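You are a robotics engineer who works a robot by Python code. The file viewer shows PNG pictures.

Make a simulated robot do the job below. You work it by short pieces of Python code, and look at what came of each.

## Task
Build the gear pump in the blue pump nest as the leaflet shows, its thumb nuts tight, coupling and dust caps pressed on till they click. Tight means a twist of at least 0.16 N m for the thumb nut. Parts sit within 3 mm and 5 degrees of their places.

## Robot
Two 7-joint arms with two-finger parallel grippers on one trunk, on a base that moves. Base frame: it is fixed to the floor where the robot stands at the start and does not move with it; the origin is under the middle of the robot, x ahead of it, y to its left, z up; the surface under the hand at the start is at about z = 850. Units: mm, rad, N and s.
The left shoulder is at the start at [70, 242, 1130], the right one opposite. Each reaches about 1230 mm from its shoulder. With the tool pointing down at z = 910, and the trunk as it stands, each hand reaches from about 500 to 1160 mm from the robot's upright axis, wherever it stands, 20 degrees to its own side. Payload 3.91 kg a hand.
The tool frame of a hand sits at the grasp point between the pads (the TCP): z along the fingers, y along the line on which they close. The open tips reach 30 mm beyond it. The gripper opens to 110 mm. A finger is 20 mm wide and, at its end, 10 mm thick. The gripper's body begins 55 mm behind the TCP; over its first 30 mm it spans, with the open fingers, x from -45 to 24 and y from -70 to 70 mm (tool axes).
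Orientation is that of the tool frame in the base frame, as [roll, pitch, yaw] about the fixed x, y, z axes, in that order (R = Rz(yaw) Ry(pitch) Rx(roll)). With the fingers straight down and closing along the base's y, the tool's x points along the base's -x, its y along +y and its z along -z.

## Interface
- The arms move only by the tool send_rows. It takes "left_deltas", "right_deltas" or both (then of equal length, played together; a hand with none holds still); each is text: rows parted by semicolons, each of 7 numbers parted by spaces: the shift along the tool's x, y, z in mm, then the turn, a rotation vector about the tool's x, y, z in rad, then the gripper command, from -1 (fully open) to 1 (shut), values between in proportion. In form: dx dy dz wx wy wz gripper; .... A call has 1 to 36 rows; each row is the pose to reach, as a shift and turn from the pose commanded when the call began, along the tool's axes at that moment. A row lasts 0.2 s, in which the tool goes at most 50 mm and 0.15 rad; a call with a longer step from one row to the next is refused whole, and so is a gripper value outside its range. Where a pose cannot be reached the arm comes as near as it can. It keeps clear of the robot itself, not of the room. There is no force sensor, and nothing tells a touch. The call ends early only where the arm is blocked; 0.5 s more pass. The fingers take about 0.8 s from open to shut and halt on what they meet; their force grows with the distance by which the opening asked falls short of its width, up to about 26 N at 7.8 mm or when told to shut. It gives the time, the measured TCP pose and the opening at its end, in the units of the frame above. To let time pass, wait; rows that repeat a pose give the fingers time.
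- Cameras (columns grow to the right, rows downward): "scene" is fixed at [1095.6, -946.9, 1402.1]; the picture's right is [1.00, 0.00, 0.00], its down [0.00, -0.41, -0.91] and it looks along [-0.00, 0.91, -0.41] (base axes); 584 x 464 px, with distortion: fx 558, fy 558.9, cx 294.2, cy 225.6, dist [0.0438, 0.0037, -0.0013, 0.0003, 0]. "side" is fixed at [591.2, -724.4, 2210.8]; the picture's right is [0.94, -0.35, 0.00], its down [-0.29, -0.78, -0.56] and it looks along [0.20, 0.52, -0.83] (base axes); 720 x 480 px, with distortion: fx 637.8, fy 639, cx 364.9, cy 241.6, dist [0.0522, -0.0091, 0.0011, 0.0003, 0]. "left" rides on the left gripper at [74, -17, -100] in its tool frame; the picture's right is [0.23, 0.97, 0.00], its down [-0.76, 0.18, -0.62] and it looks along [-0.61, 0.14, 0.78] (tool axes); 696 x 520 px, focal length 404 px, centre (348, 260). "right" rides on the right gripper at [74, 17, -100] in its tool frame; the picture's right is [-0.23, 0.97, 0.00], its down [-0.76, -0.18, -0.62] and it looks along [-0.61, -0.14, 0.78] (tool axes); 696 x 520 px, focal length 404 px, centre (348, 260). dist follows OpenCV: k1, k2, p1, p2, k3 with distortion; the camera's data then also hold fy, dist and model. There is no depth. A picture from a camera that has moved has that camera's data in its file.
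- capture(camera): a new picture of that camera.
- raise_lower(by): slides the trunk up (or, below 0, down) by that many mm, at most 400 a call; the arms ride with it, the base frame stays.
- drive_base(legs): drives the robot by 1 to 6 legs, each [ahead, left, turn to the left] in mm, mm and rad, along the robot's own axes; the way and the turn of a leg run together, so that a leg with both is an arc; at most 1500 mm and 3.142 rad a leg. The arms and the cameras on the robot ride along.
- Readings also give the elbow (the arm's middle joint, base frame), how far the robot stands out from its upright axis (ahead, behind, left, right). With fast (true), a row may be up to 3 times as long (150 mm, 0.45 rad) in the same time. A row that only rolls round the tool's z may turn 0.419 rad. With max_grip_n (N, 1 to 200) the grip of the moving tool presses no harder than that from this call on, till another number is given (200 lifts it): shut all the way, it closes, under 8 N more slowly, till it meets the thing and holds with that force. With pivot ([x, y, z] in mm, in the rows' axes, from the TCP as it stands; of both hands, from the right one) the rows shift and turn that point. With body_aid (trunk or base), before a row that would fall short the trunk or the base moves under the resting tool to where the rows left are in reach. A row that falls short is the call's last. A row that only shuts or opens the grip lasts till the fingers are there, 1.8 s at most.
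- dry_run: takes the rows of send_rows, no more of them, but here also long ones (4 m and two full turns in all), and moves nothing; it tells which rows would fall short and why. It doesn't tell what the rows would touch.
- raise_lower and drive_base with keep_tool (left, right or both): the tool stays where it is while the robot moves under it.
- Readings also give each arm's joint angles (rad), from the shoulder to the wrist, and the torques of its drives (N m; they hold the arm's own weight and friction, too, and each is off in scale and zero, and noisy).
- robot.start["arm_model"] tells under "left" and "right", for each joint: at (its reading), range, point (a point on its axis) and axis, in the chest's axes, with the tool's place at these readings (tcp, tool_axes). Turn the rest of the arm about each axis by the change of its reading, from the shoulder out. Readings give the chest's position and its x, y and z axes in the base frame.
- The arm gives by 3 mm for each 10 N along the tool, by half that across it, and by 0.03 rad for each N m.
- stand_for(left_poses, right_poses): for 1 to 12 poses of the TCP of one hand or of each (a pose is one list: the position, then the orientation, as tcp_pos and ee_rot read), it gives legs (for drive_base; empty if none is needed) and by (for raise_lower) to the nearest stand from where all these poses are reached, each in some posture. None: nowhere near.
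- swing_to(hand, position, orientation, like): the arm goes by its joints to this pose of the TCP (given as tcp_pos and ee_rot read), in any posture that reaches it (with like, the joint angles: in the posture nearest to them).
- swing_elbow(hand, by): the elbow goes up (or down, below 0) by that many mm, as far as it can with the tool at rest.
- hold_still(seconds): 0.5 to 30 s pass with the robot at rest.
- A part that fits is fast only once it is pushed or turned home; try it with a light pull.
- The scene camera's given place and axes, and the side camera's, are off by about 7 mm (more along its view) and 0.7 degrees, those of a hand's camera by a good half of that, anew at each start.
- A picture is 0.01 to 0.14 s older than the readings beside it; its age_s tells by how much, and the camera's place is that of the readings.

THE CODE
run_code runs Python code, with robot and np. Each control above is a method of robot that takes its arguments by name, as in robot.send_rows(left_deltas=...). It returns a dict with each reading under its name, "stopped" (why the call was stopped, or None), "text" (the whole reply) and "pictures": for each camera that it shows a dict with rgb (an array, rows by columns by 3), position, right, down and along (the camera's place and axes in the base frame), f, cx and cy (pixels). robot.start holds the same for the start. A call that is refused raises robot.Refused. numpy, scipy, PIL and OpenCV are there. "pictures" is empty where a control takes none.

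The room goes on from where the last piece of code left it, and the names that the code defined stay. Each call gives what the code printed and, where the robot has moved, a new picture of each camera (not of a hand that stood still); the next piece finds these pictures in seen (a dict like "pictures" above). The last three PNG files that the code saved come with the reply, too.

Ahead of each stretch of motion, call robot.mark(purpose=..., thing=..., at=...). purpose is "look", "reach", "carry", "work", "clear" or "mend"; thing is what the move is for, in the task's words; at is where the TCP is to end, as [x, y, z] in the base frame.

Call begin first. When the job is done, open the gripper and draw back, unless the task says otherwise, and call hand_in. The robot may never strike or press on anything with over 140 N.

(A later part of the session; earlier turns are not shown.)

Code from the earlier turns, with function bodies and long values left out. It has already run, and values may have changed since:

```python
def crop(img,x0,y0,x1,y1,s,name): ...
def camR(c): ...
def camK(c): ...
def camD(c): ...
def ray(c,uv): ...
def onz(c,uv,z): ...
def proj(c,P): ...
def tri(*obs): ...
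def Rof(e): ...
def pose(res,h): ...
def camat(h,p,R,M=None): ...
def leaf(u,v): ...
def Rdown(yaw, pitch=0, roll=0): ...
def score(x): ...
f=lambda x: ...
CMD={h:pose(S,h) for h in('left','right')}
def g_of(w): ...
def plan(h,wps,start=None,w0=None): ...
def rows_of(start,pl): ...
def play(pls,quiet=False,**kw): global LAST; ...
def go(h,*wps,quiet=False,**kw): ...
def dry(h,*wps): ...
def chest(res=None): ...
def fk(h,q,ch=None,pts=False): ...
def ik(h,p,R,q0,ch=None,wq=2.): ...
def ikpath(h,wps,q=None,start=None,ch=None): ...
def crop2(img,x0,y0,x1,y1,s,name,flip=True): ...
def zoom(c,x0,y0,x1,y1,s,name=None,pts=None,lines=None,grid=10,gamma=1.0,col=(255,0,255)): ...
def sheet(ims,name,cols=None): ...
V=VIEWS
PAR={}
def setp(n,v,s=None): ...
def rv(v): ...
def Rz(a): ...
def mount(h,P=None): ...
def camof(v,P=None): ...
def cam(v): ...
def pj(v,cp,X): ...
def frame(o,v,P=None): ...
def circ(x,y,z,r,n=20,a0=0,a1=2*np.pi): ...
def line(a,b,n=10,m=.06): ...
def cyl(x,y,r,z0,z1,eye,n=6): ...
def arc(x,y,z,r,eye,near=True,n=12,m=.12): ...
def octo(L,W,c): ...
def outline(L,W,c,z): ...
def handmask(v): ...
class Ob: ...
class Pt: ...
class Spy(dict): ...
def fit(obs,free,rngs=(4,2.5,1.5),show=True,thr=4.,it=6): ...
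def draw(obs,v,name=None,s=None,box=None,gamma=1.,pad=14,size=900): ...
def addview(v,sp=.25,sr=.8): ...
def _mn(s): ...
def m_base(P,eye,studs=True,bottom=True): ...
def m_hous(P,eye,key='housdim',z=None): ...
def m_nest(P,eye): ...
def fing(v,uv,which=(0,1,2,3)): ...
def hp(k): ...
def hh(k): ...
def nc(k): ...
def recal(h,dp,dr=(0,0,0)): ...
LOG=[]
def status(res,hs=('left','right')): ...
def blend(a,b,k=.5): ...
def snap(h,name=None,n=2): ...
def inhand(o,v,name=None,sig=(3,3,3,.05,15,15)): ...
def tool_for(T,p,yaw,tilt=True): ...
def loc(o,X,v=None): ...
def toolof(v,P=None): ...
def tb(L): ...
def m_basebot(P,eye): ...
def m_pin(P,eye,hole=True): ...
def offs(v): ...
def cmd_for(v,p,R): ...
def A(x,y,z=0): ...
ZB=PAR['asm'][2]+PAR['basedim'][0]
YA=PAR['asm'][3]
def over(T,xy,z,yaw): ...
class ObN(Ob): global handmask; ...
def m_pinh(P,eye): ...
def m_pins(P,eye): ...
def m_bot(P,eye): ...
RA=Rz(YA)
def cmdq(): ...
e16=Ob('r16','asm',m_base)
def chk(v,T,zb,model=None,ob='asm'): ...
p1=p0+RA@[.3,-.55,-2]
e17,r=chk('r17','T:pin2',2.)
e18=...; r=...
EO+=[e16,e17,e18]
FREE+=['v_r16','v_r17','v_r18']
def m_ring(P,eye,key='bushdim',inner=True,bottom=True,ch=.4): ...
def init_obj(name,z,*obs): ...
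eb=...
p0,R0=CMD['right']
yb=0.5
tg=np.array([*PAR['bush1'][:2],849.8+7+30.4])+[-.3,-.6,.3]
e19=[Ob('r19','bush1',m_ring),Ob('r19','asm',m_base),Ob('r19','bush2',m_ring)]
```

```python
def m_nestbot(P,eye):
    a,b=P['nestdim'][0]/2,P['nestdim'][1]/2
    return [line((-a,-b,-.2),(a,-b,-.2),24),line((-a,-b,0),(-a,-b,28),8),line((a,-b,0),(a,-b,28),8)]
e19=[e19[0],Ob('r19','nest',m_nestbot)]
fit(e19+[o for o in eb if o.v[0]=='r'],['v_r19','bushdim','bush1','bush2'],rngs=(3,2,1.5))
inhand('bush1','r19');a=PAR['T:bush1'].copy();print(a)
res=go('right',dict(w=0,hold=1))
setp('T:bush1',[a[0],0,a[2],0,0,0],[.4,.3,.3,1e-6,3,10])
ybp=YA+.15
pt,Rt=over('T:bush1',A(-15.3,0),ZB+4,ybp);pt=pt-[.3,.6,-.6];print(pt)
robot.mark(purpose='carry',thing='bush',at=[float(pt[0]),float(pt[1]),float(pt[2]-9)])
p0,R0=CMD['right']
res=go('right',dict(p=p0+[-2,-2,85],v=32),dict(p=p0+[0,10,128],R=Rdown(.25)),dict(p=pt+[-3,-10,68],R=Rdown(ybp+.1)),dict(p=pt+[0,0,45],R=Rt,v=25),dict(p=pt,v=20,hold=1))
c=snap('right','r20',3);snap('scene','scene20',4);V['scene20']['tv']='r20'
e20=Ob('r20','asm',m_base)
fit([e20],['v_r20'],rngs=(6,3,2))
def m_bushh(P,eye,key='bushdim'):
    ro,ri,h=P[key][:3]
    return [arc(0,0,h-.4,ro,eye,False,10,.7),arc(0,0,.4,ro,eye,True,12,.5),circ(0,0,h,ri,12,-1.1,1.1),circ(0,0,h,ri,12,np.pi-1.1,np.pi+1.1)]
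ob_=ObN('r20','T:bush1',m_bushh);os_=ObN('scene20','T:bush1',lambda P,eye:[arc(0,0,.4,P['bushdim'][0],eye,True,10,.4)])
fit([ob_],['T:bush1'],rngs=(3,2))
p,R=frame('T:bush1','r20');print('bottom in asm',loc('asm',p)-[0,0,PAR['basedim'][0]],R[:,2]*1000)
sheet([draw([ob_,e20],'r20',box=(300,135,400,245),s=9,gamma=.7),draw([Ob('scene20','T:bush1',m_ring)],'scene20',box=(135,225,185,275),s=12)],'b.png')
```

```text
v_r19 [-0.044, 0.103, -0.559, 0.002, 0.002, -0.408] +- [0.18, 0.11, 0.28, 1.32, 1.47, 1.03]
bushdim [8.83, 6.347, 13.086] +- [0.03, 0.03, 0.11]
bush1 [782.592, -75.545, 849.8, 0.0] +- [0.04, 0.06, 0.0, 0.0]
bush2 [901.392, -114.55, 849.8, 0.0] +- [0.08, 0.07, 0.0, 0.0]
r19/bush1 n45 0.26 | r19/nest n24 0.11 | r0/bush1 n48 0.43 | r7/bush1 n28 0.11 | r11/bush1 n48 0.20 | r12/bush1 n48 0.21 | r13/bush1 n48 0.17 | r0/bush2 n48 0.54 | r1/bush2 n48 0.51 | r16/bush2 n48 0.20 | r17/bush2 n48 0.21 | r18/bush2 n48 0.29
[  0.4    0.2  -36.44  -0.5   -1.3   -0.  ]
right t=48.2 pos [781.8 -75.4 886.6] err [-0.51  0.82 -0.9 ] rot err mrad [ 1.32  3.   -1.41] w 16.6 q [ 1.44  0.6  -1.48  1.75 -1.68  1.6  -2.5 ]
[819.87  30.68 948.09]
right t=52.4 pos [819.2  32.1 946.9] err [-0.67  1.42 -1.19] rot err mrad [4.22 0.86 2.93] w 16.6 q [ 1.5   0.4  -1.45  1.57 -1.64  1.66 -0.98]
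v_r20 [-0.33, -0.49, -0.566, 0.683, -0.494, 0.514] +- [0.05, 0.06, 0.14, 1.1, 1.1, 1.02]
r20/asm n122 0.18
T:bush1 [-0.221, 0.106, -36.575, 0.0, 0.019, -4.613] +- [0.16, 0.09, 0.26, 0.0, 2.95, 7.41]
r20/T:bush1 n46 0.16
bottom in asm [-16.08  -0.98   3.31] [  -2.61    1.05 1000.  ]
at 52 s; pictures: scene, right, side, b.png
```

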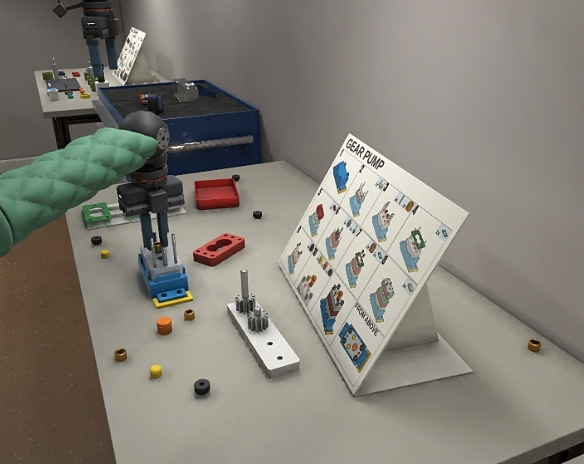

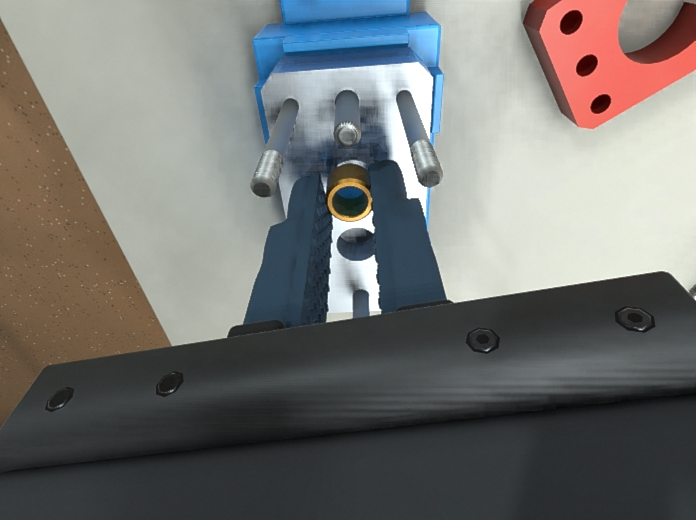

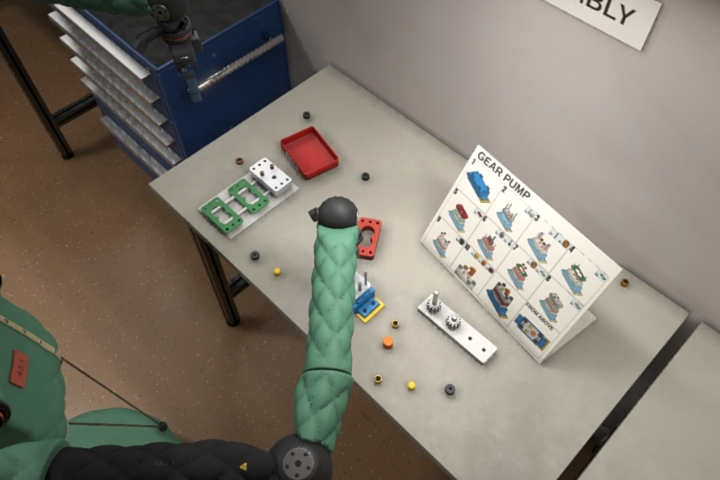

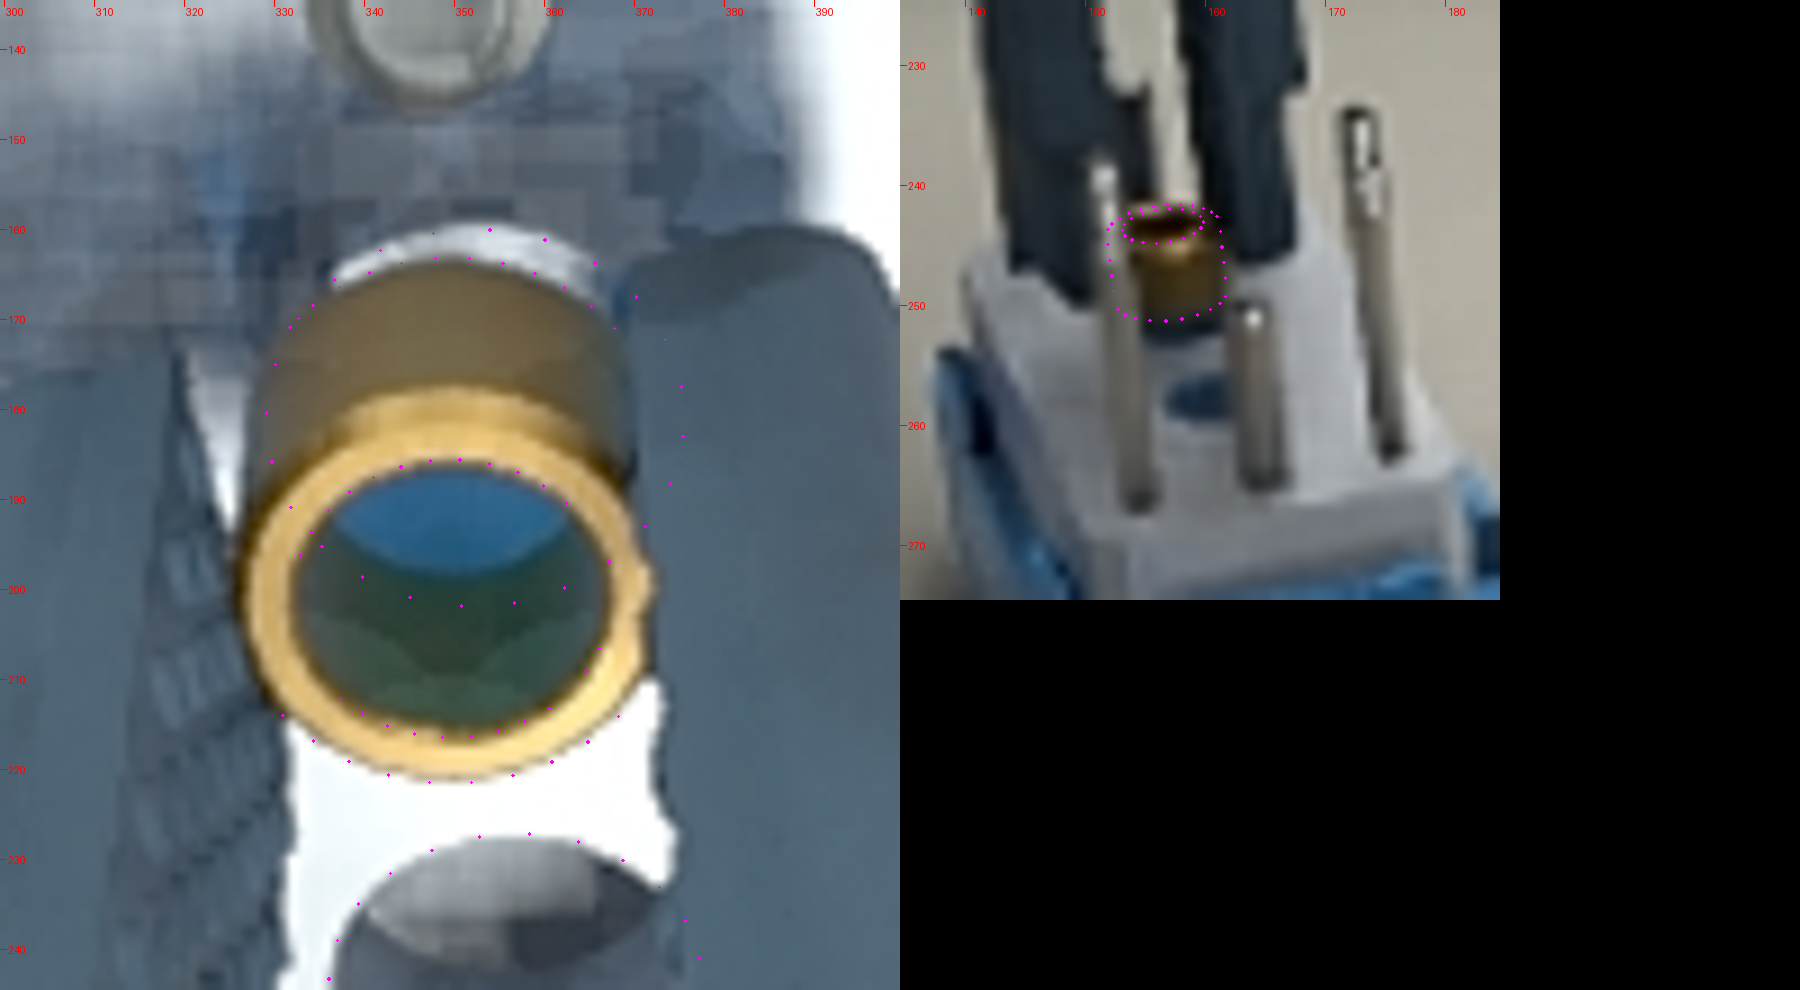

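```python
p0,R0=CMD['right']
p1=p0+RA@[.75,.95,-1]
res=go('right',dict(p=p1,n=1,hold=1),dict(p=p1+[0,0,-7.5],v=4,hold=1));cmdq()
e21,r=chk('r21','T:bush1',0)
draw([ObN('r21','T:bush1',m_bushh),e21],'r21','a.png',box=(300,135,400,245),s=9,gamma=.7)
```

```text
right t=53.7 pos [820.4  32.1 940.1] err [-0.65  1.71  0.51] rot err mrad [4.22 0.86 2.93] w 16.6 q [ 1.5   0.39 -1.46  1.57 -1.65  1.65 -0.98]
torques [52.31  1.05 23.09  2.21  0.23  0.44  0.1 ] [52.25  1.08 22.82  2.15  0.16  0.47  0.15]
r21 T:bush1 in asm [-15.25  -0.16  -4.38] [-2.02  1.44] off [-0.73  0.1  -0.34]
at 54 s; pictures: scene, right, side, a.png
```

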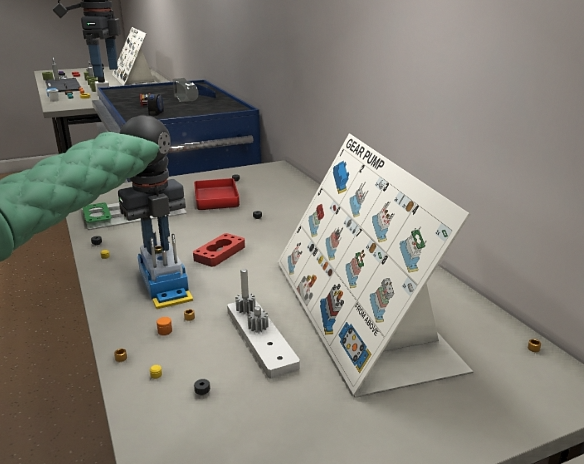

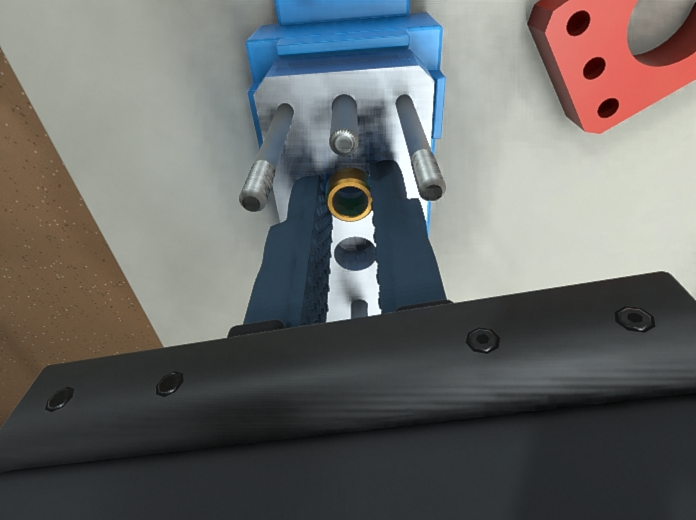

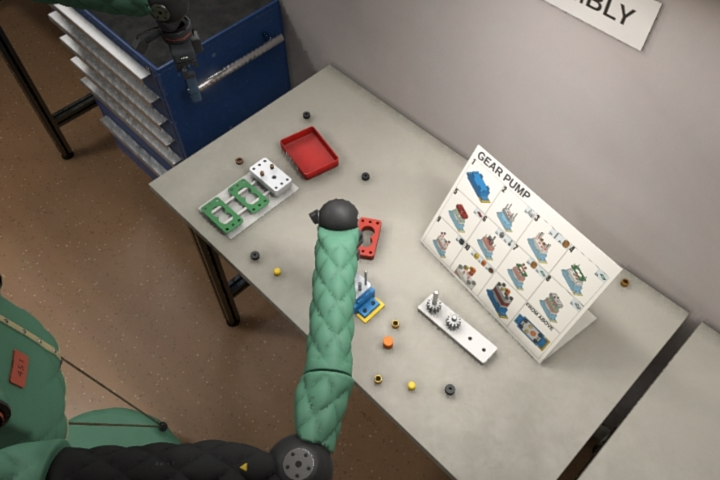

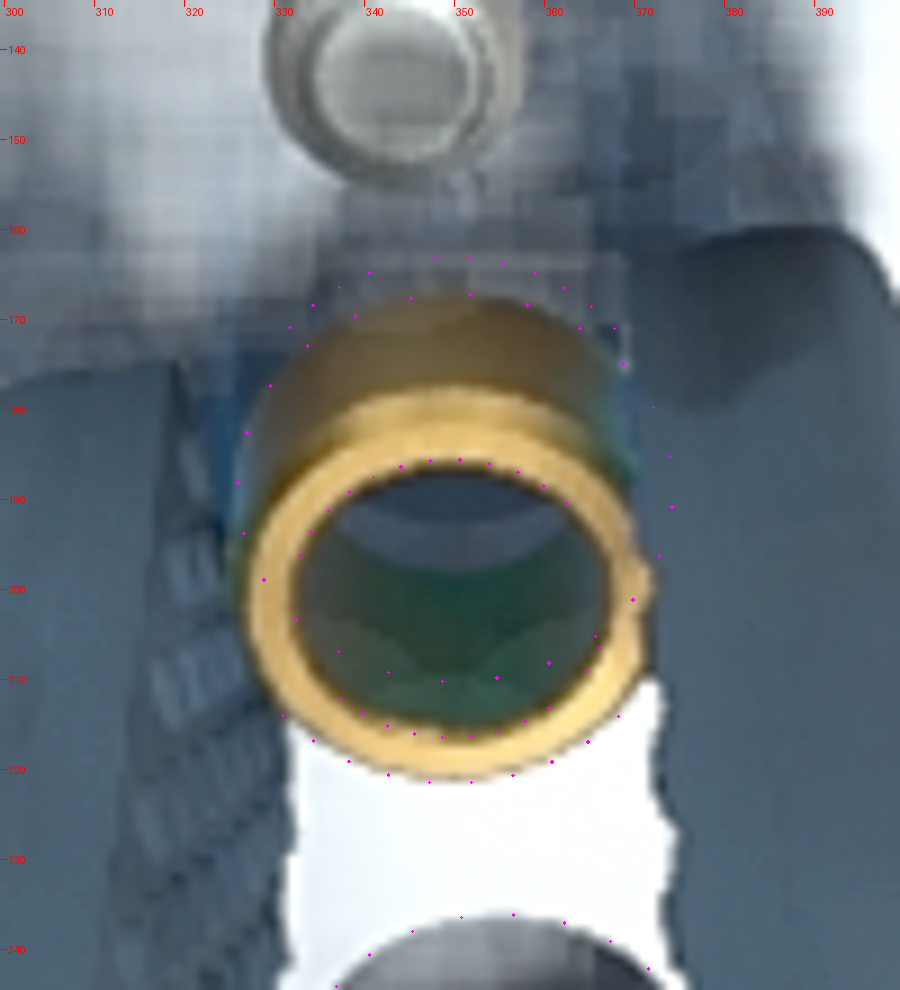

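```python
p0,R0=CMD['right']
robot.mark(purpose='clear',thing='bush',at=[float(p0[0]),float(p0[1]),1005.])
res=go('right',dict(p=p0+[0,0,-1.2],n=1),dict(w=27,n=1,hold=1),dict(p=p0+[0,0,66],v=30))
c=snap('right','r22',3)
e22=Ob('r22','asm',m_base);fit([e22],['v_r22'],rngs=(6,3,2),show=False)
draw([e22],'r22','a.png',box=(270,20,430,230),s=6,gamma=.8)
```

```text
right t=55.7 pos [ 823.2   30.8 1006.1] err [2.15 0.41 0.51] rot err mrad [4.15 4.62 0.94] w 27.0 q [ 1.56  0.39 -1.42  1.56 -1.59  1.71 -0.98]
at 56 s; pictures: scene, right, side, a.png
```

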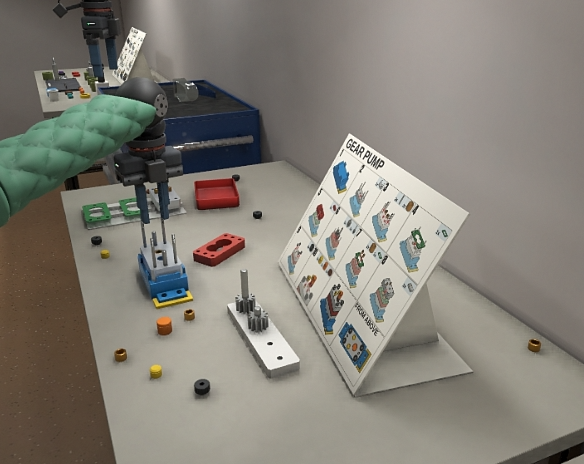

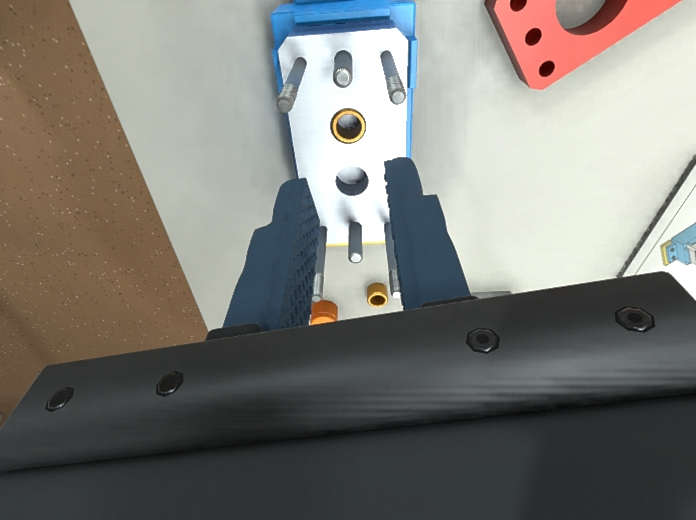

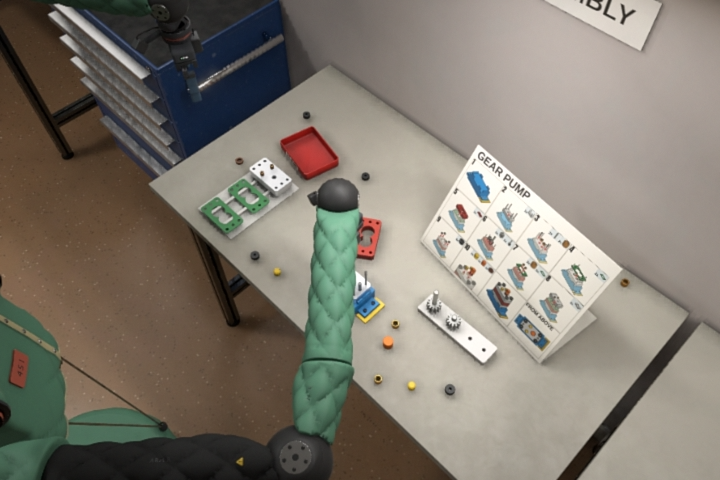

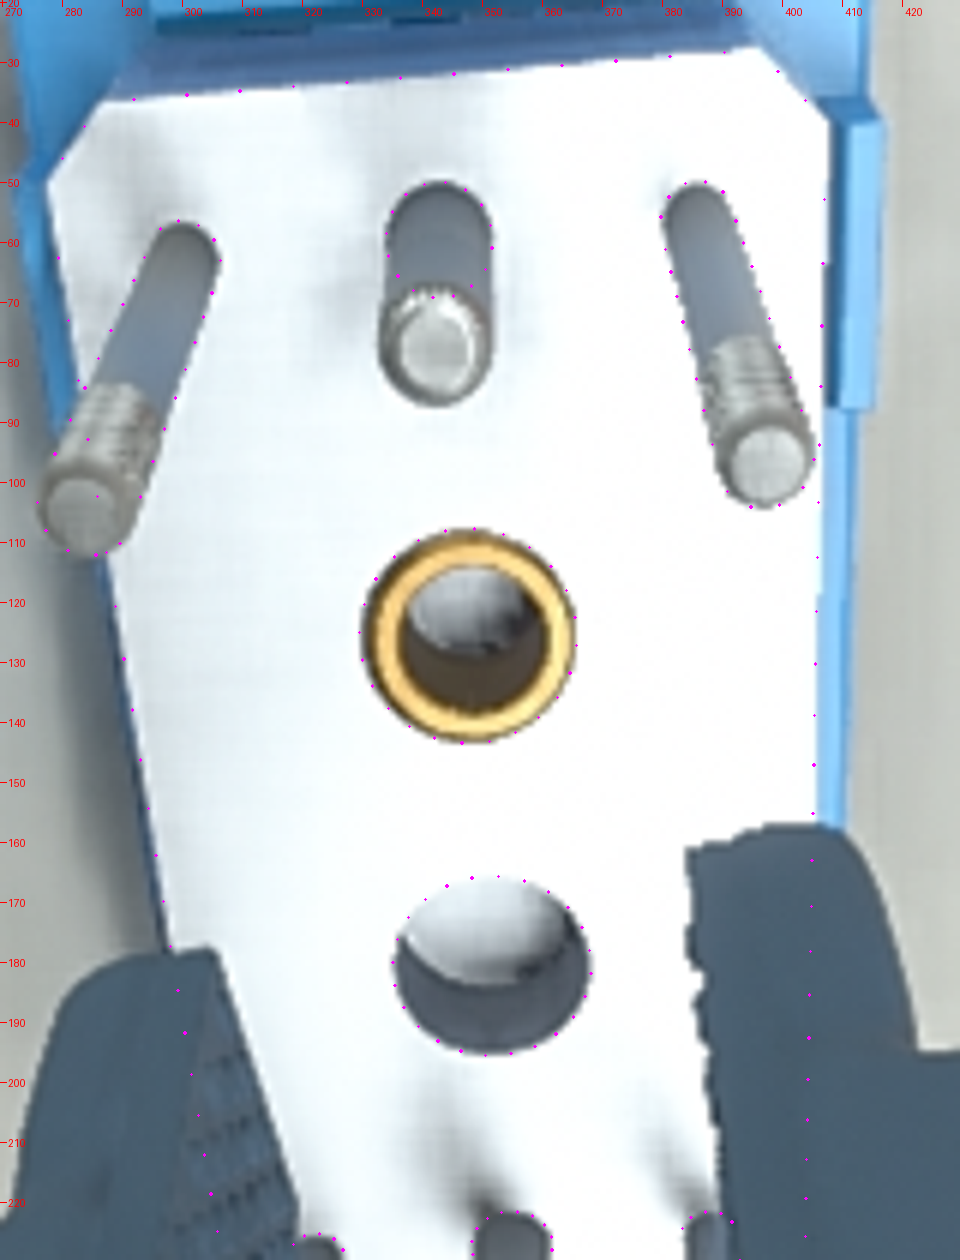

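```python
EO+=[e20,e21,e22];FREE+=['v_r20','v_r21','v_r22']
yb=-0.15;tg=np.array([*PAR['bush2'][:2],849.8+7+30.4])+[-.3,-.6,.5]
robot.mark(purpose='reach',thing='bush',at=list(map(float,tg)))
res=go('right',dict(p=[860,-40,1012],R=Rdown(-.55),w=30),dict(p=tg+[-3,5,105],R=Rdown(yb)),dict(p=tg+[0,0,25],v=35),dict(p=tg,v=14,hold=1))
c=snap('right','r23',2)
e23=[Ob('r23','bush2',m_ring)]
fit(e23,['v_r23'],rngs=(6,3,2))
inhand('bush2','r23');a=PAR['T:bush2'].copy();print(a)
assert abs(a[1])<2 and abs(a[0])<3
res=go('right',dict(w=0,hold=1))
setp('T:bush2',[a[0]-.5,0,a[2],0,0,0],[.5,.3,.4,1e-6,3,10])
pt,Rt=over('T:bush2',A(15.3,0),ZB+4,ybp);pt=pt-[-.7,.2,-.6];print(pt)
robot.mark(purpose='carry',thing='bush',at=[float(pt[0]),float(pt[1]),float(pt[2]-9)])
p0,R0=CMD['right']
res=go('right',dict(p=p0+[0,0,85],v=35),dict(p=p0+[-12,20,130],R=Rdown(-.35)),dict(p=pt+[5,-10,68],R=Rdown(ybp+.08)),dict(p=pt+[0,0,45],R=Rt,v=25),dict(p=pt,v=20,hold=1))
c=snap('right','r24',3);snap('scene','scene24',4);V['scene24']['tv']='r24'
e24=Ob('r24','asm',m_base)
fit([e24],['v_r24'],rngs=(6,3,2))
ob_=ObN('r24','T:bush2',m_bushh)
fit([ob_],['T:bush2'],rngs=(3,2))
p,R=frame('T:bush2','r24');print('bottom in asm',loc('asm',p)-[0,0,PAR['basedim'][0]],R[:,2]*1000)
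sheet([draw([ob_,e24],'r24',box=(300,135,400,245),s=9,gamma=.7),draw([Ob('scene24','T:bush2',m_ring)],'scene24',box=(135,225,185,275),s=12)],'b.png')
```

```text
right t=58.6 pos [ 900.9 -114.6  887.1] err [-0.19  0.55 -0.6 ] rot err mrad [0.88 1.89 0.41] w 30.0 q [ 1.45  0.53 -1.47  1.44 -1.68  1.59 -2.09]
v_r23 [-0.617, -0.042, -0.324, -0.012, -0.045, 0.001] +- [0.24, 0.12, 0.43, 1.49, 1.49, 1.5]
r23/bush2 n48 0.34
[  0.98   0.5  -37.28   0.15  -0.29  -0.95]
right t=59.4 pos [ 900.3 -113.5  887.8] err [-0.79  1.65  0.1 ] rot err mrad [-0.29  2.07  0.41] w 16.8 q [ 1.45  0.53 -1.47  1.44 -1.68  1.59 -2.09]
[833.56   3.32 948.92]
right t=62.6 pos [832.9   3.1 947.4] err [-0.66 -0.22 -1.52] rot err mrad [ 1.16  0.05 -0.07] w 16.8 q [ 1.5   0.43 -1.45  1.56 -1.64  1.66 -1.02]
v_r24 [-0.283, 0.035, -0.013, -1.254, 0.592, -0.295] +- [0.05, 0.05, 0.13, 0.95, 1.07, 1.04]
r24/asm n109 0.17
T:bush2 [0.856, 0.17, -37.21, 0.0, -0.035, 1.052] +- [0.19, 0.1, 0.32, 0.0, 2.95, 7.36]
r24/T:bush2 n46 0.17
bottom in asm [15.94  0.16  3.89] [   1.22   -0.19 1000.  ]
at 63 s; pictures: scene, right, side, b.png
```

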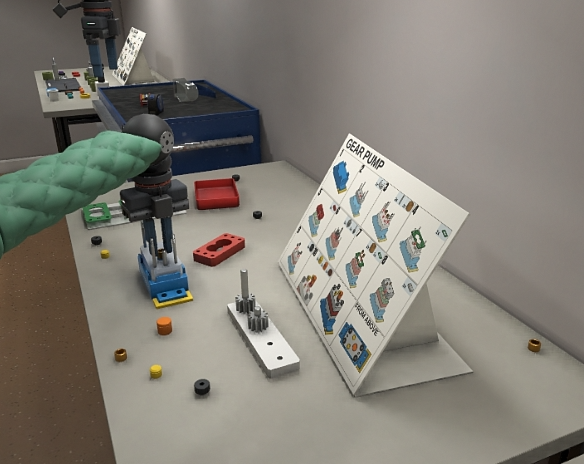

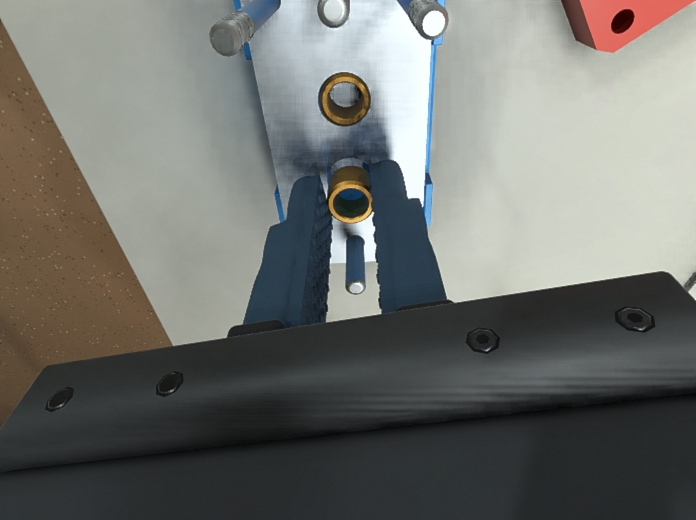

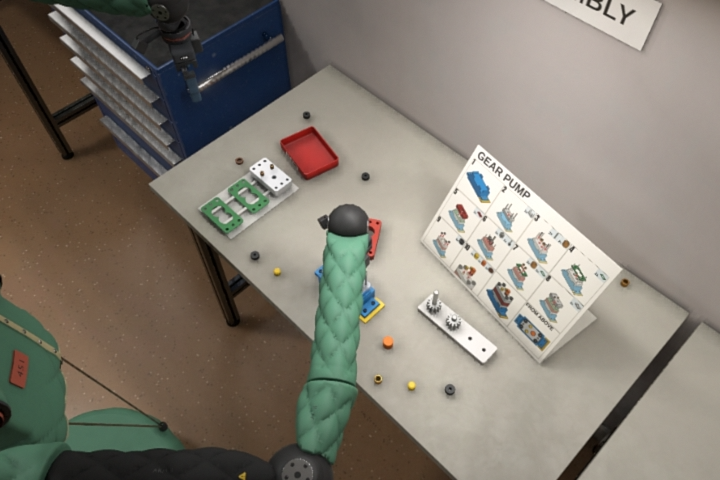

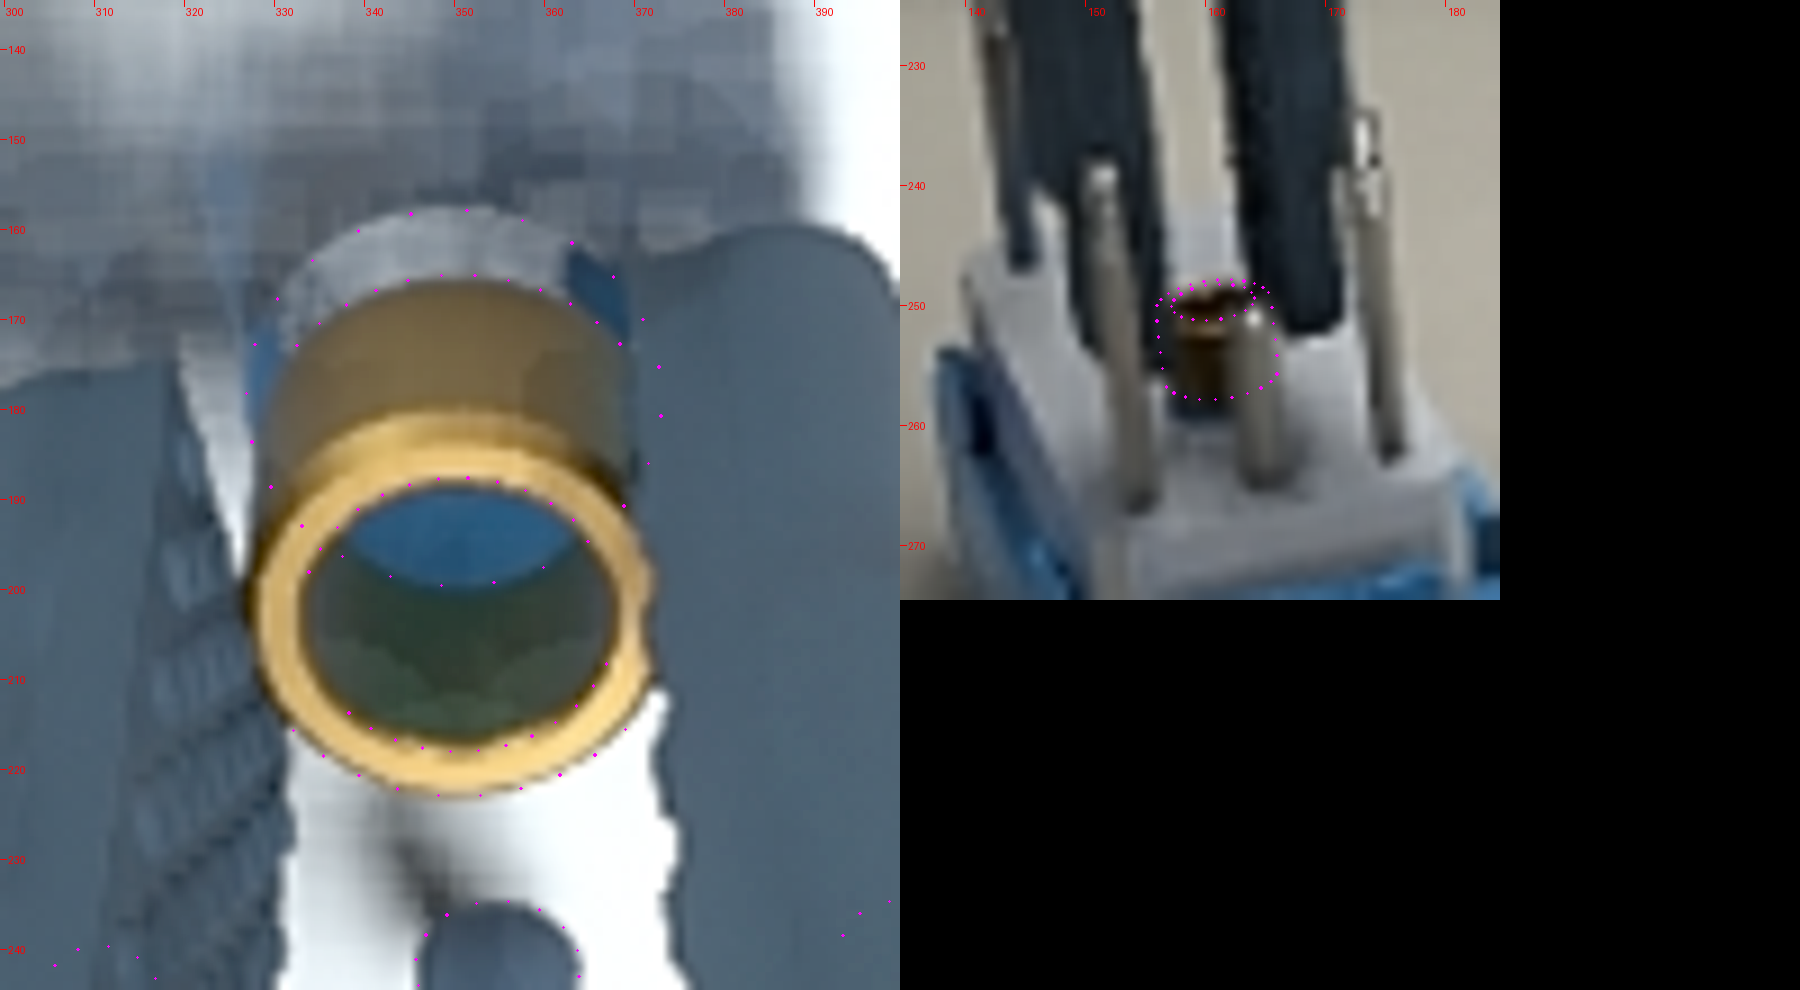

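```python
p0,R0=CMD['right']
p1=p0+RA@[-.6,-.1,-1]
res=go('right',dict(p=p1,n=1),dict(p=p1+[0,0,-9],v=4,hold=1));cmdq()
e25,r=chk('r25','T:bush2',0)
if r[2]<-4.7 and abs(LOG[-1][5][0]-LOG[-2][5][0])<1.5:
    p0,R0=CMD['right']
    robot.mark(purpose='clear',thing='bush',at=[float(p0[0]),float(p0[1]),1005.])
    res=go('right',dict(w=27,n=1,hold=1),dict(p=p0+[0,0,67],v=30))
    c=snap('right','r26',3)
    e26=Ob('r26','asm',m_base);fit([e26],['v_r26'],rngs=(6,3,2),show=False)
    draw([e26],'r26','a.png',box=(270,0,430,210),s=5,gamma=.8)
sheet([zoom(V['l0'],120,0,330,195,5),zoom(V['side8'],190,150,305,245,7)],'b.png')
zoom(V['scene1'],75,180,195,235,12,'c.png')
```

```text
right t=63.8 pos [830.9   4.7 938.8] err [-2.32  0.88 -0.12] rot err mrad [ 0.51  1.04 -0.07] w 16.8 q [ 1.5   0.43 -1.45  1.56 -1.65  1.65 -1.02]
torques [51.97  0.1  22.56  1.88  0.32  0.55  0.08] [52.58  1.16 23.08  2.03  0.22  0.44  0.13]
r25 T:bush2 in asm [15.17 -0.39 -5.74] [1.53 0.01] off [-1.08 -0.1  -0.41]
right t=65.9 pos [ 834.4    3.9 1004.4] err [ 1.18  0.08 -1.52] rot err mrad [-0.58  2.72 -1.07] w 27.2 q [ 1.56  0.42 -1.42  1.55 -1.59  1.71 -1.02]
at 66 s; pictures: scene, right, side, a.png, c.png
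```

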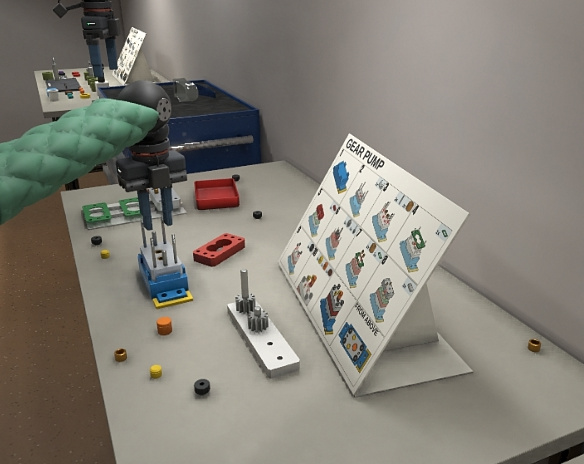

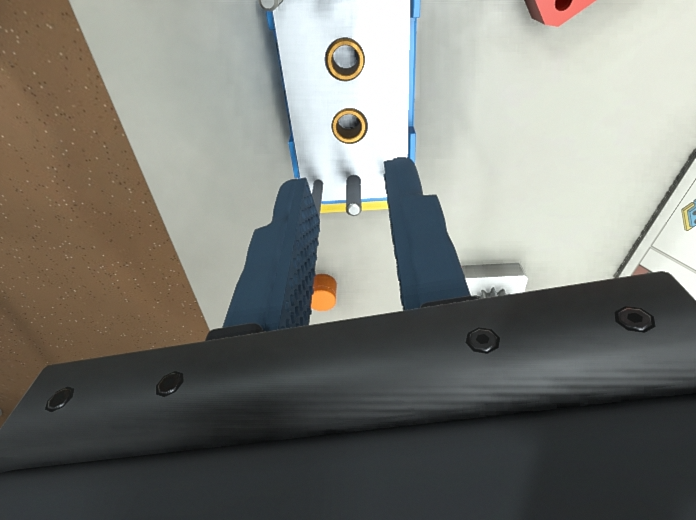

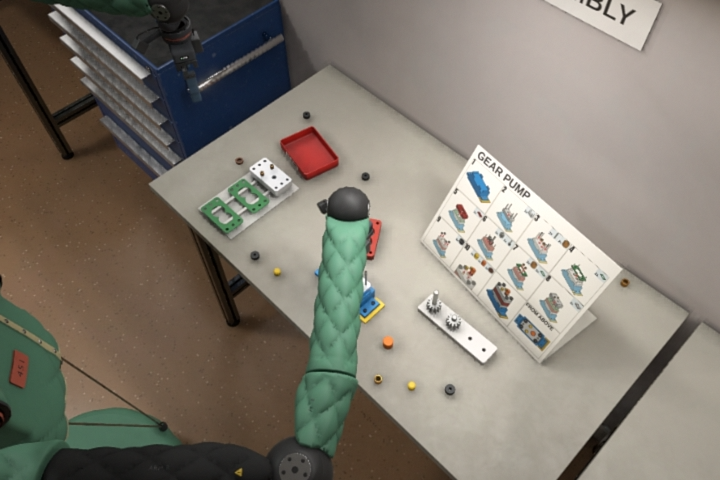

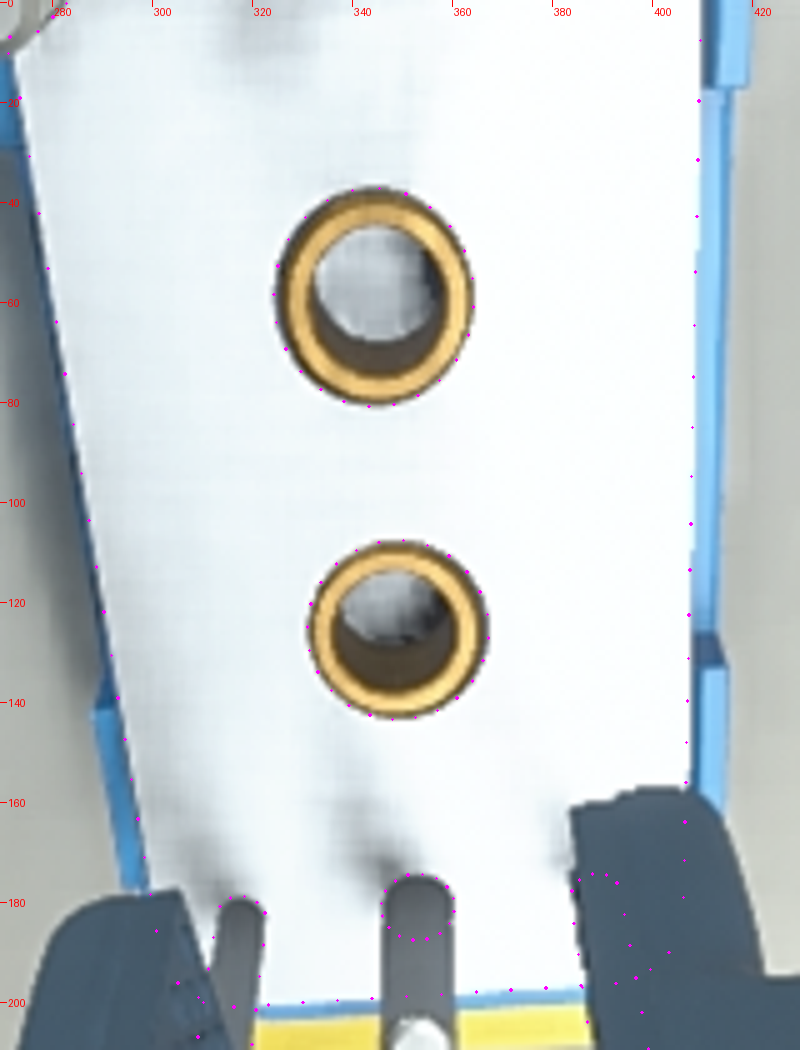

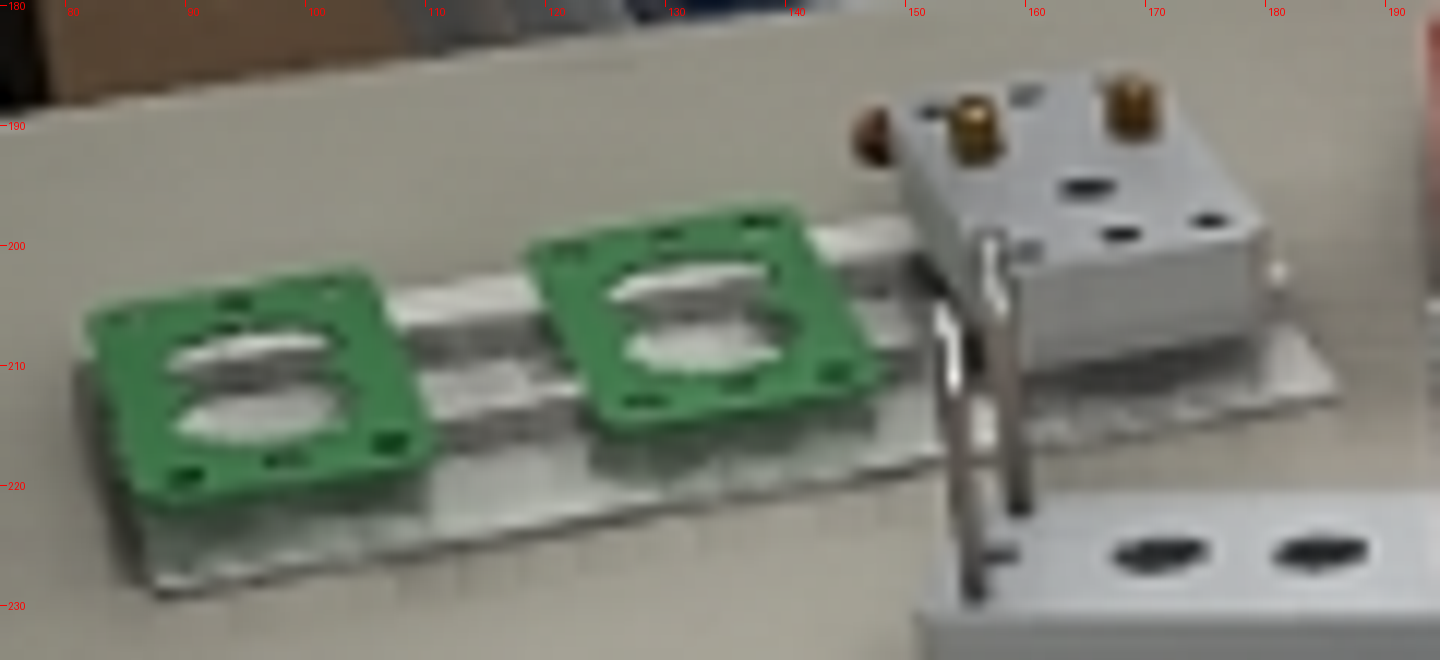

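```python
EO+=[e24,e25,e26];FREE+=['v_r24','v_r25','v_r26']
X1,e=tri((cam('l0'),(181.7,77.3)),(cam('scene1'),(136,211.7)));X2,e2=tri((cam('l0'),(268.3,58)),(cam('scene1'),(130.3,199.2)));print(X1,e,X2,e2)
zg=(X1[2]+X2[2])/2
def init_plate(name,a,b,z,sig=(8,8,5,.2)):
    setp(name,[*(a+b)[:2]/2,z,np.arctan2(*(b-a)[[1,0]])],sig);print(name,PAR[name],np.linalg.norm(a-b))
init_plate('gask2',X2,X1,zg)
init_plate('gask1',onz(cam('scene1'),(93.7,204.7),zg),onz(cam('scene1'),(98.3,217.8),zg),zg)
X1,e=tri((cam('l0'),(208.3,158)),(cam('scene1'),(168.2,199.1)));X2,e2=tri((cam('l0'),(289.2,142.3)),(cam('scene1'),(160.2,187.6)));print(X1,e,X2,e2)
init_plate('cover',X2,X1,(X1[2]+X2[2])/2)
setp('gaskdim',[0,4.5,4.5,20],[1e-6,1,1,2])
def m_gask(P,eye): return m_hous(P,eye,'gaskdim')
setp('covdim',[4,4,6.6,-15.3,17,4.8,11],[1,1,1,3,3,1,3])
def m_cov(P,eye,ports=True):
    L,W,c=P['plate'];sx,sy,bx,dx=P['holes'];rs,rd,rc,px,py,rp,hp_=P['covdim']
    out=outline(L,W,c,0)+[circ(s*dx,0,0,rd,14) for s in(-1,1)]+[circ(a*sx,s*sy,0,rs,14) for a in(-1,1) for s in(-1,1)]+[circ(bx,0,0,rc,20)]
    if ports:
        for s in(-1,1): out+=cyl(px,s*py,rp,1,hp_-1,eye,3)+[arc(px,s*py,0,rp,eye,True,6),arc(px,s*py,hp_-.4,rp,eye,False,6)]
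    return out
for uv in((255,130.5),(265,161)): print(loc('cover',onz(cam('l0'),uv,PAR['cover'][2]+2)))
eg=[Ob(v,k,m_gask) for k in('gask1','gask2') for v in('l0','scene1','side8')]+[Ob(v,'cover',m_cov) for v in('l0','scene1','side8','r2')]
fit(eg,['gask1','gask2','cover','gaskdim','covdim'],rngs=(4,2,1.5))
sheet([draw(eg,'l0',size=900),draw(eg,'side8',size=800)],'a.png')
```

```text
[696.25 330.56 865.28] [0.7, 0.7] [659.16 414.64 865.18] [0.1, 0.1]
gask2 [677.7  372.6  865.23  -1.16] 91.90060515935684
gask1 [596.22 334.49 865.23  -1.14] 92.3685149060124
[769.79 363.52 885.29] [0.0, 0.0] [731.71 447.59 885.14] [0.3, 0.3]
cover [750.75 405.55 885.22  -1.15] 92.29432636858083
[-15.19 -19.87   2.  ]
[-14.4   14.81   2.  ]
gask1 [596.683, 334.95, 864.583, -1.138] +- [0.15, 0.29, 0.25, 0.0]
gask2 [677.936, 372.211, 864.865, -1.148] +- [0.07, 0.08, 0.16, 0.0]
cover [750.336, 405.151, 885.794, -1.148] +- [0.07, 0.07, 0.13, 0.0]
gaskdim [0.0, 3.987, 3.987, 17.7] +- [0.0, 0.09, 0.12, 0.09]
covdim [3.756, 3.856, 5.837, -13.199, 16.945, 4.912, 10.447] +- [0.08, 0.1, 0.17, 0.21, 0.19, 0.15, 0.56]
l0/gask1 n12 0.39 | scene1/gask1 n204 0.27 | side8/gask1 n194 0.15 | l0/gask2 n212 0.13 | scene1/gask2 n210 0.41 | side8/gask2 n200 0.31 | l0/cover n194 0.21 | scene1/cover n215 0.37 | side8/cover n216 0.13 | r2/cover n36 0.44
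at 66 s; pictures: a.png
```

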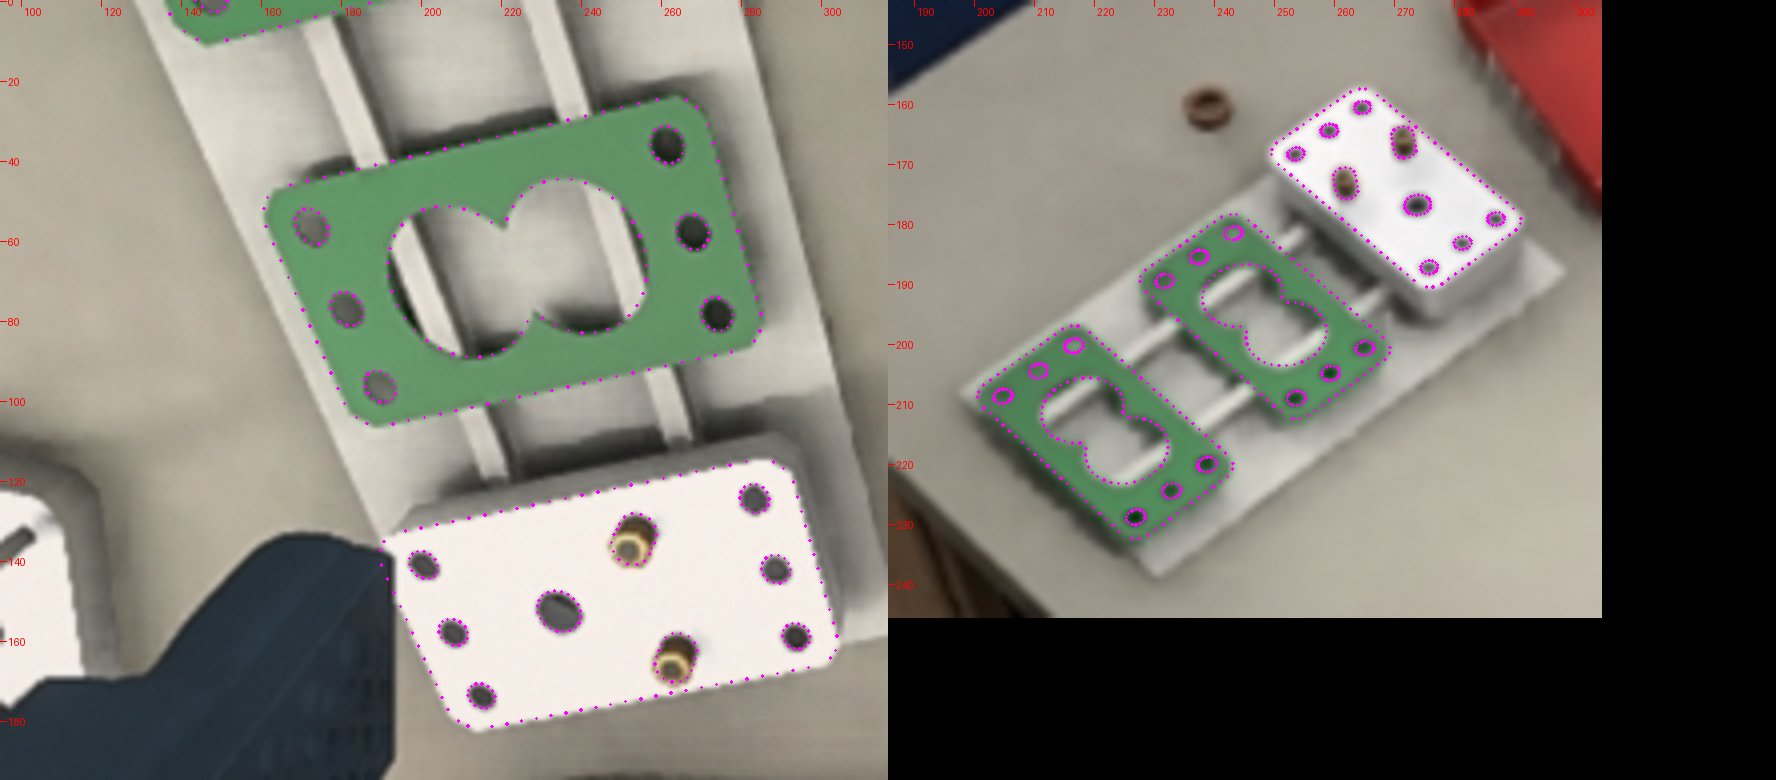

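```python
def ontoolx(v,uv,x):
    t,Rc=mount(V[v]['hand']);d=Rc@np.array([(uv[0]-348)/403.8,(uv[1]-260)/403.8,1]);return t+d*(x-t[0])/d[0]
for uv in((387.5,159.8),(412,157.5),(427,193),(441.5,193.5),(452,230),(465,260),(482,297)): print(uv,ontoolx('r8',uv,10)-[0,29.7/2,0],ontoolx('r8',uv,8)-[0,29.7/2,0])
g=PAR['gask1'];Rg=Rdown(g[3])
wl=[dict(p=[610,420,1120],R=Rdown(-.6),w=90),dict(p=np.array([g[0],g[1],985])+Rz(g[3])@[-22,0,0],R=Rg,w=74)]
d=dry('left',*wl,dict(p=[g[0],g[1],890]),dict(p=[g[0],g[1],1010]),dict(p=[827,17,1010]),dict(p=[827,17,935]))
q=ikpath('left',wl);print(q)
q=ikpath('left',wl+[dict(p=[827,17,935])]);print(q,fk('left',q,pts=True)[2][3])
print(tri((cam('scene1'),(244.3,270.5)),(cam('side8'),(436,292)),(cam('r1'),(102,282))),tri((cam('scene1'),(257.3,308)),(cam('r8'),(407.5,57)),(cam('r1'),(76.5,272))))
```

```text
(387.5, 159.8) [10.    1.05 30.14] [ 8.    1.03 34.35]
(412, 157.5) [10.    9.43 28.01] [ 8.    9.68 32.16]
(427, 193) [10.   10.87  2.87] [ 8.   11.16  6.22]
(441.5, 193.5) [10.   14.8   1.05] [ 8.   15.22  4.34]
(452, 230) [ 10.    14.23 -17.42] [  8.    14.63 -14.71]
(465, 260) [ 10.    14.8  -29.79] [  8.    15.21 -27.48]
(482, 297) [ 10.    15.55 -42.21] [  8.    15.99 -40.29]
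left hand would fall short: row 23, 24, 25, 26, 27 (row 23: joint 1, 2 at its end (1 is at the shoulder); short by 36.0 mm and 0.0 rad; the last pose is in reach with the trunk moved by 200.0 mm; with body_aid the robot looks for a place from which the rows are in reach)
[-0.6   2.13  0.5   2.22  1.85 -1.17 -0.25]
  short 17 20.575310646604485 [-1.15  2.57  1.03  1.8   1.86 -1.18 -0.05]
  short 18 55.20834371321193 [-1.15  2.57  1.04  1.8   1.86 -1.13 -0.06]
  short 19 86.83497163287677 [-1.15  2.57  1.05  1.79  1.85 -1.09 -0.06]
  short 20 98.24987824477037 [-1.15  2.57  1.05  1.79  1.85 -1.07 -0.06]
[-1.15  2.57  1.05  1.79  1.85 -1.07 -0.06] [ 508.86  510.57 1305.77]
(array([1001.31, -110.43,  940.46]), [0.4, 0.8, 0.4]) (array([1025.61, -164.93,  900.32]), [0.4, 0.3, 0.7])
at 66 s; pictures: scene, side
```

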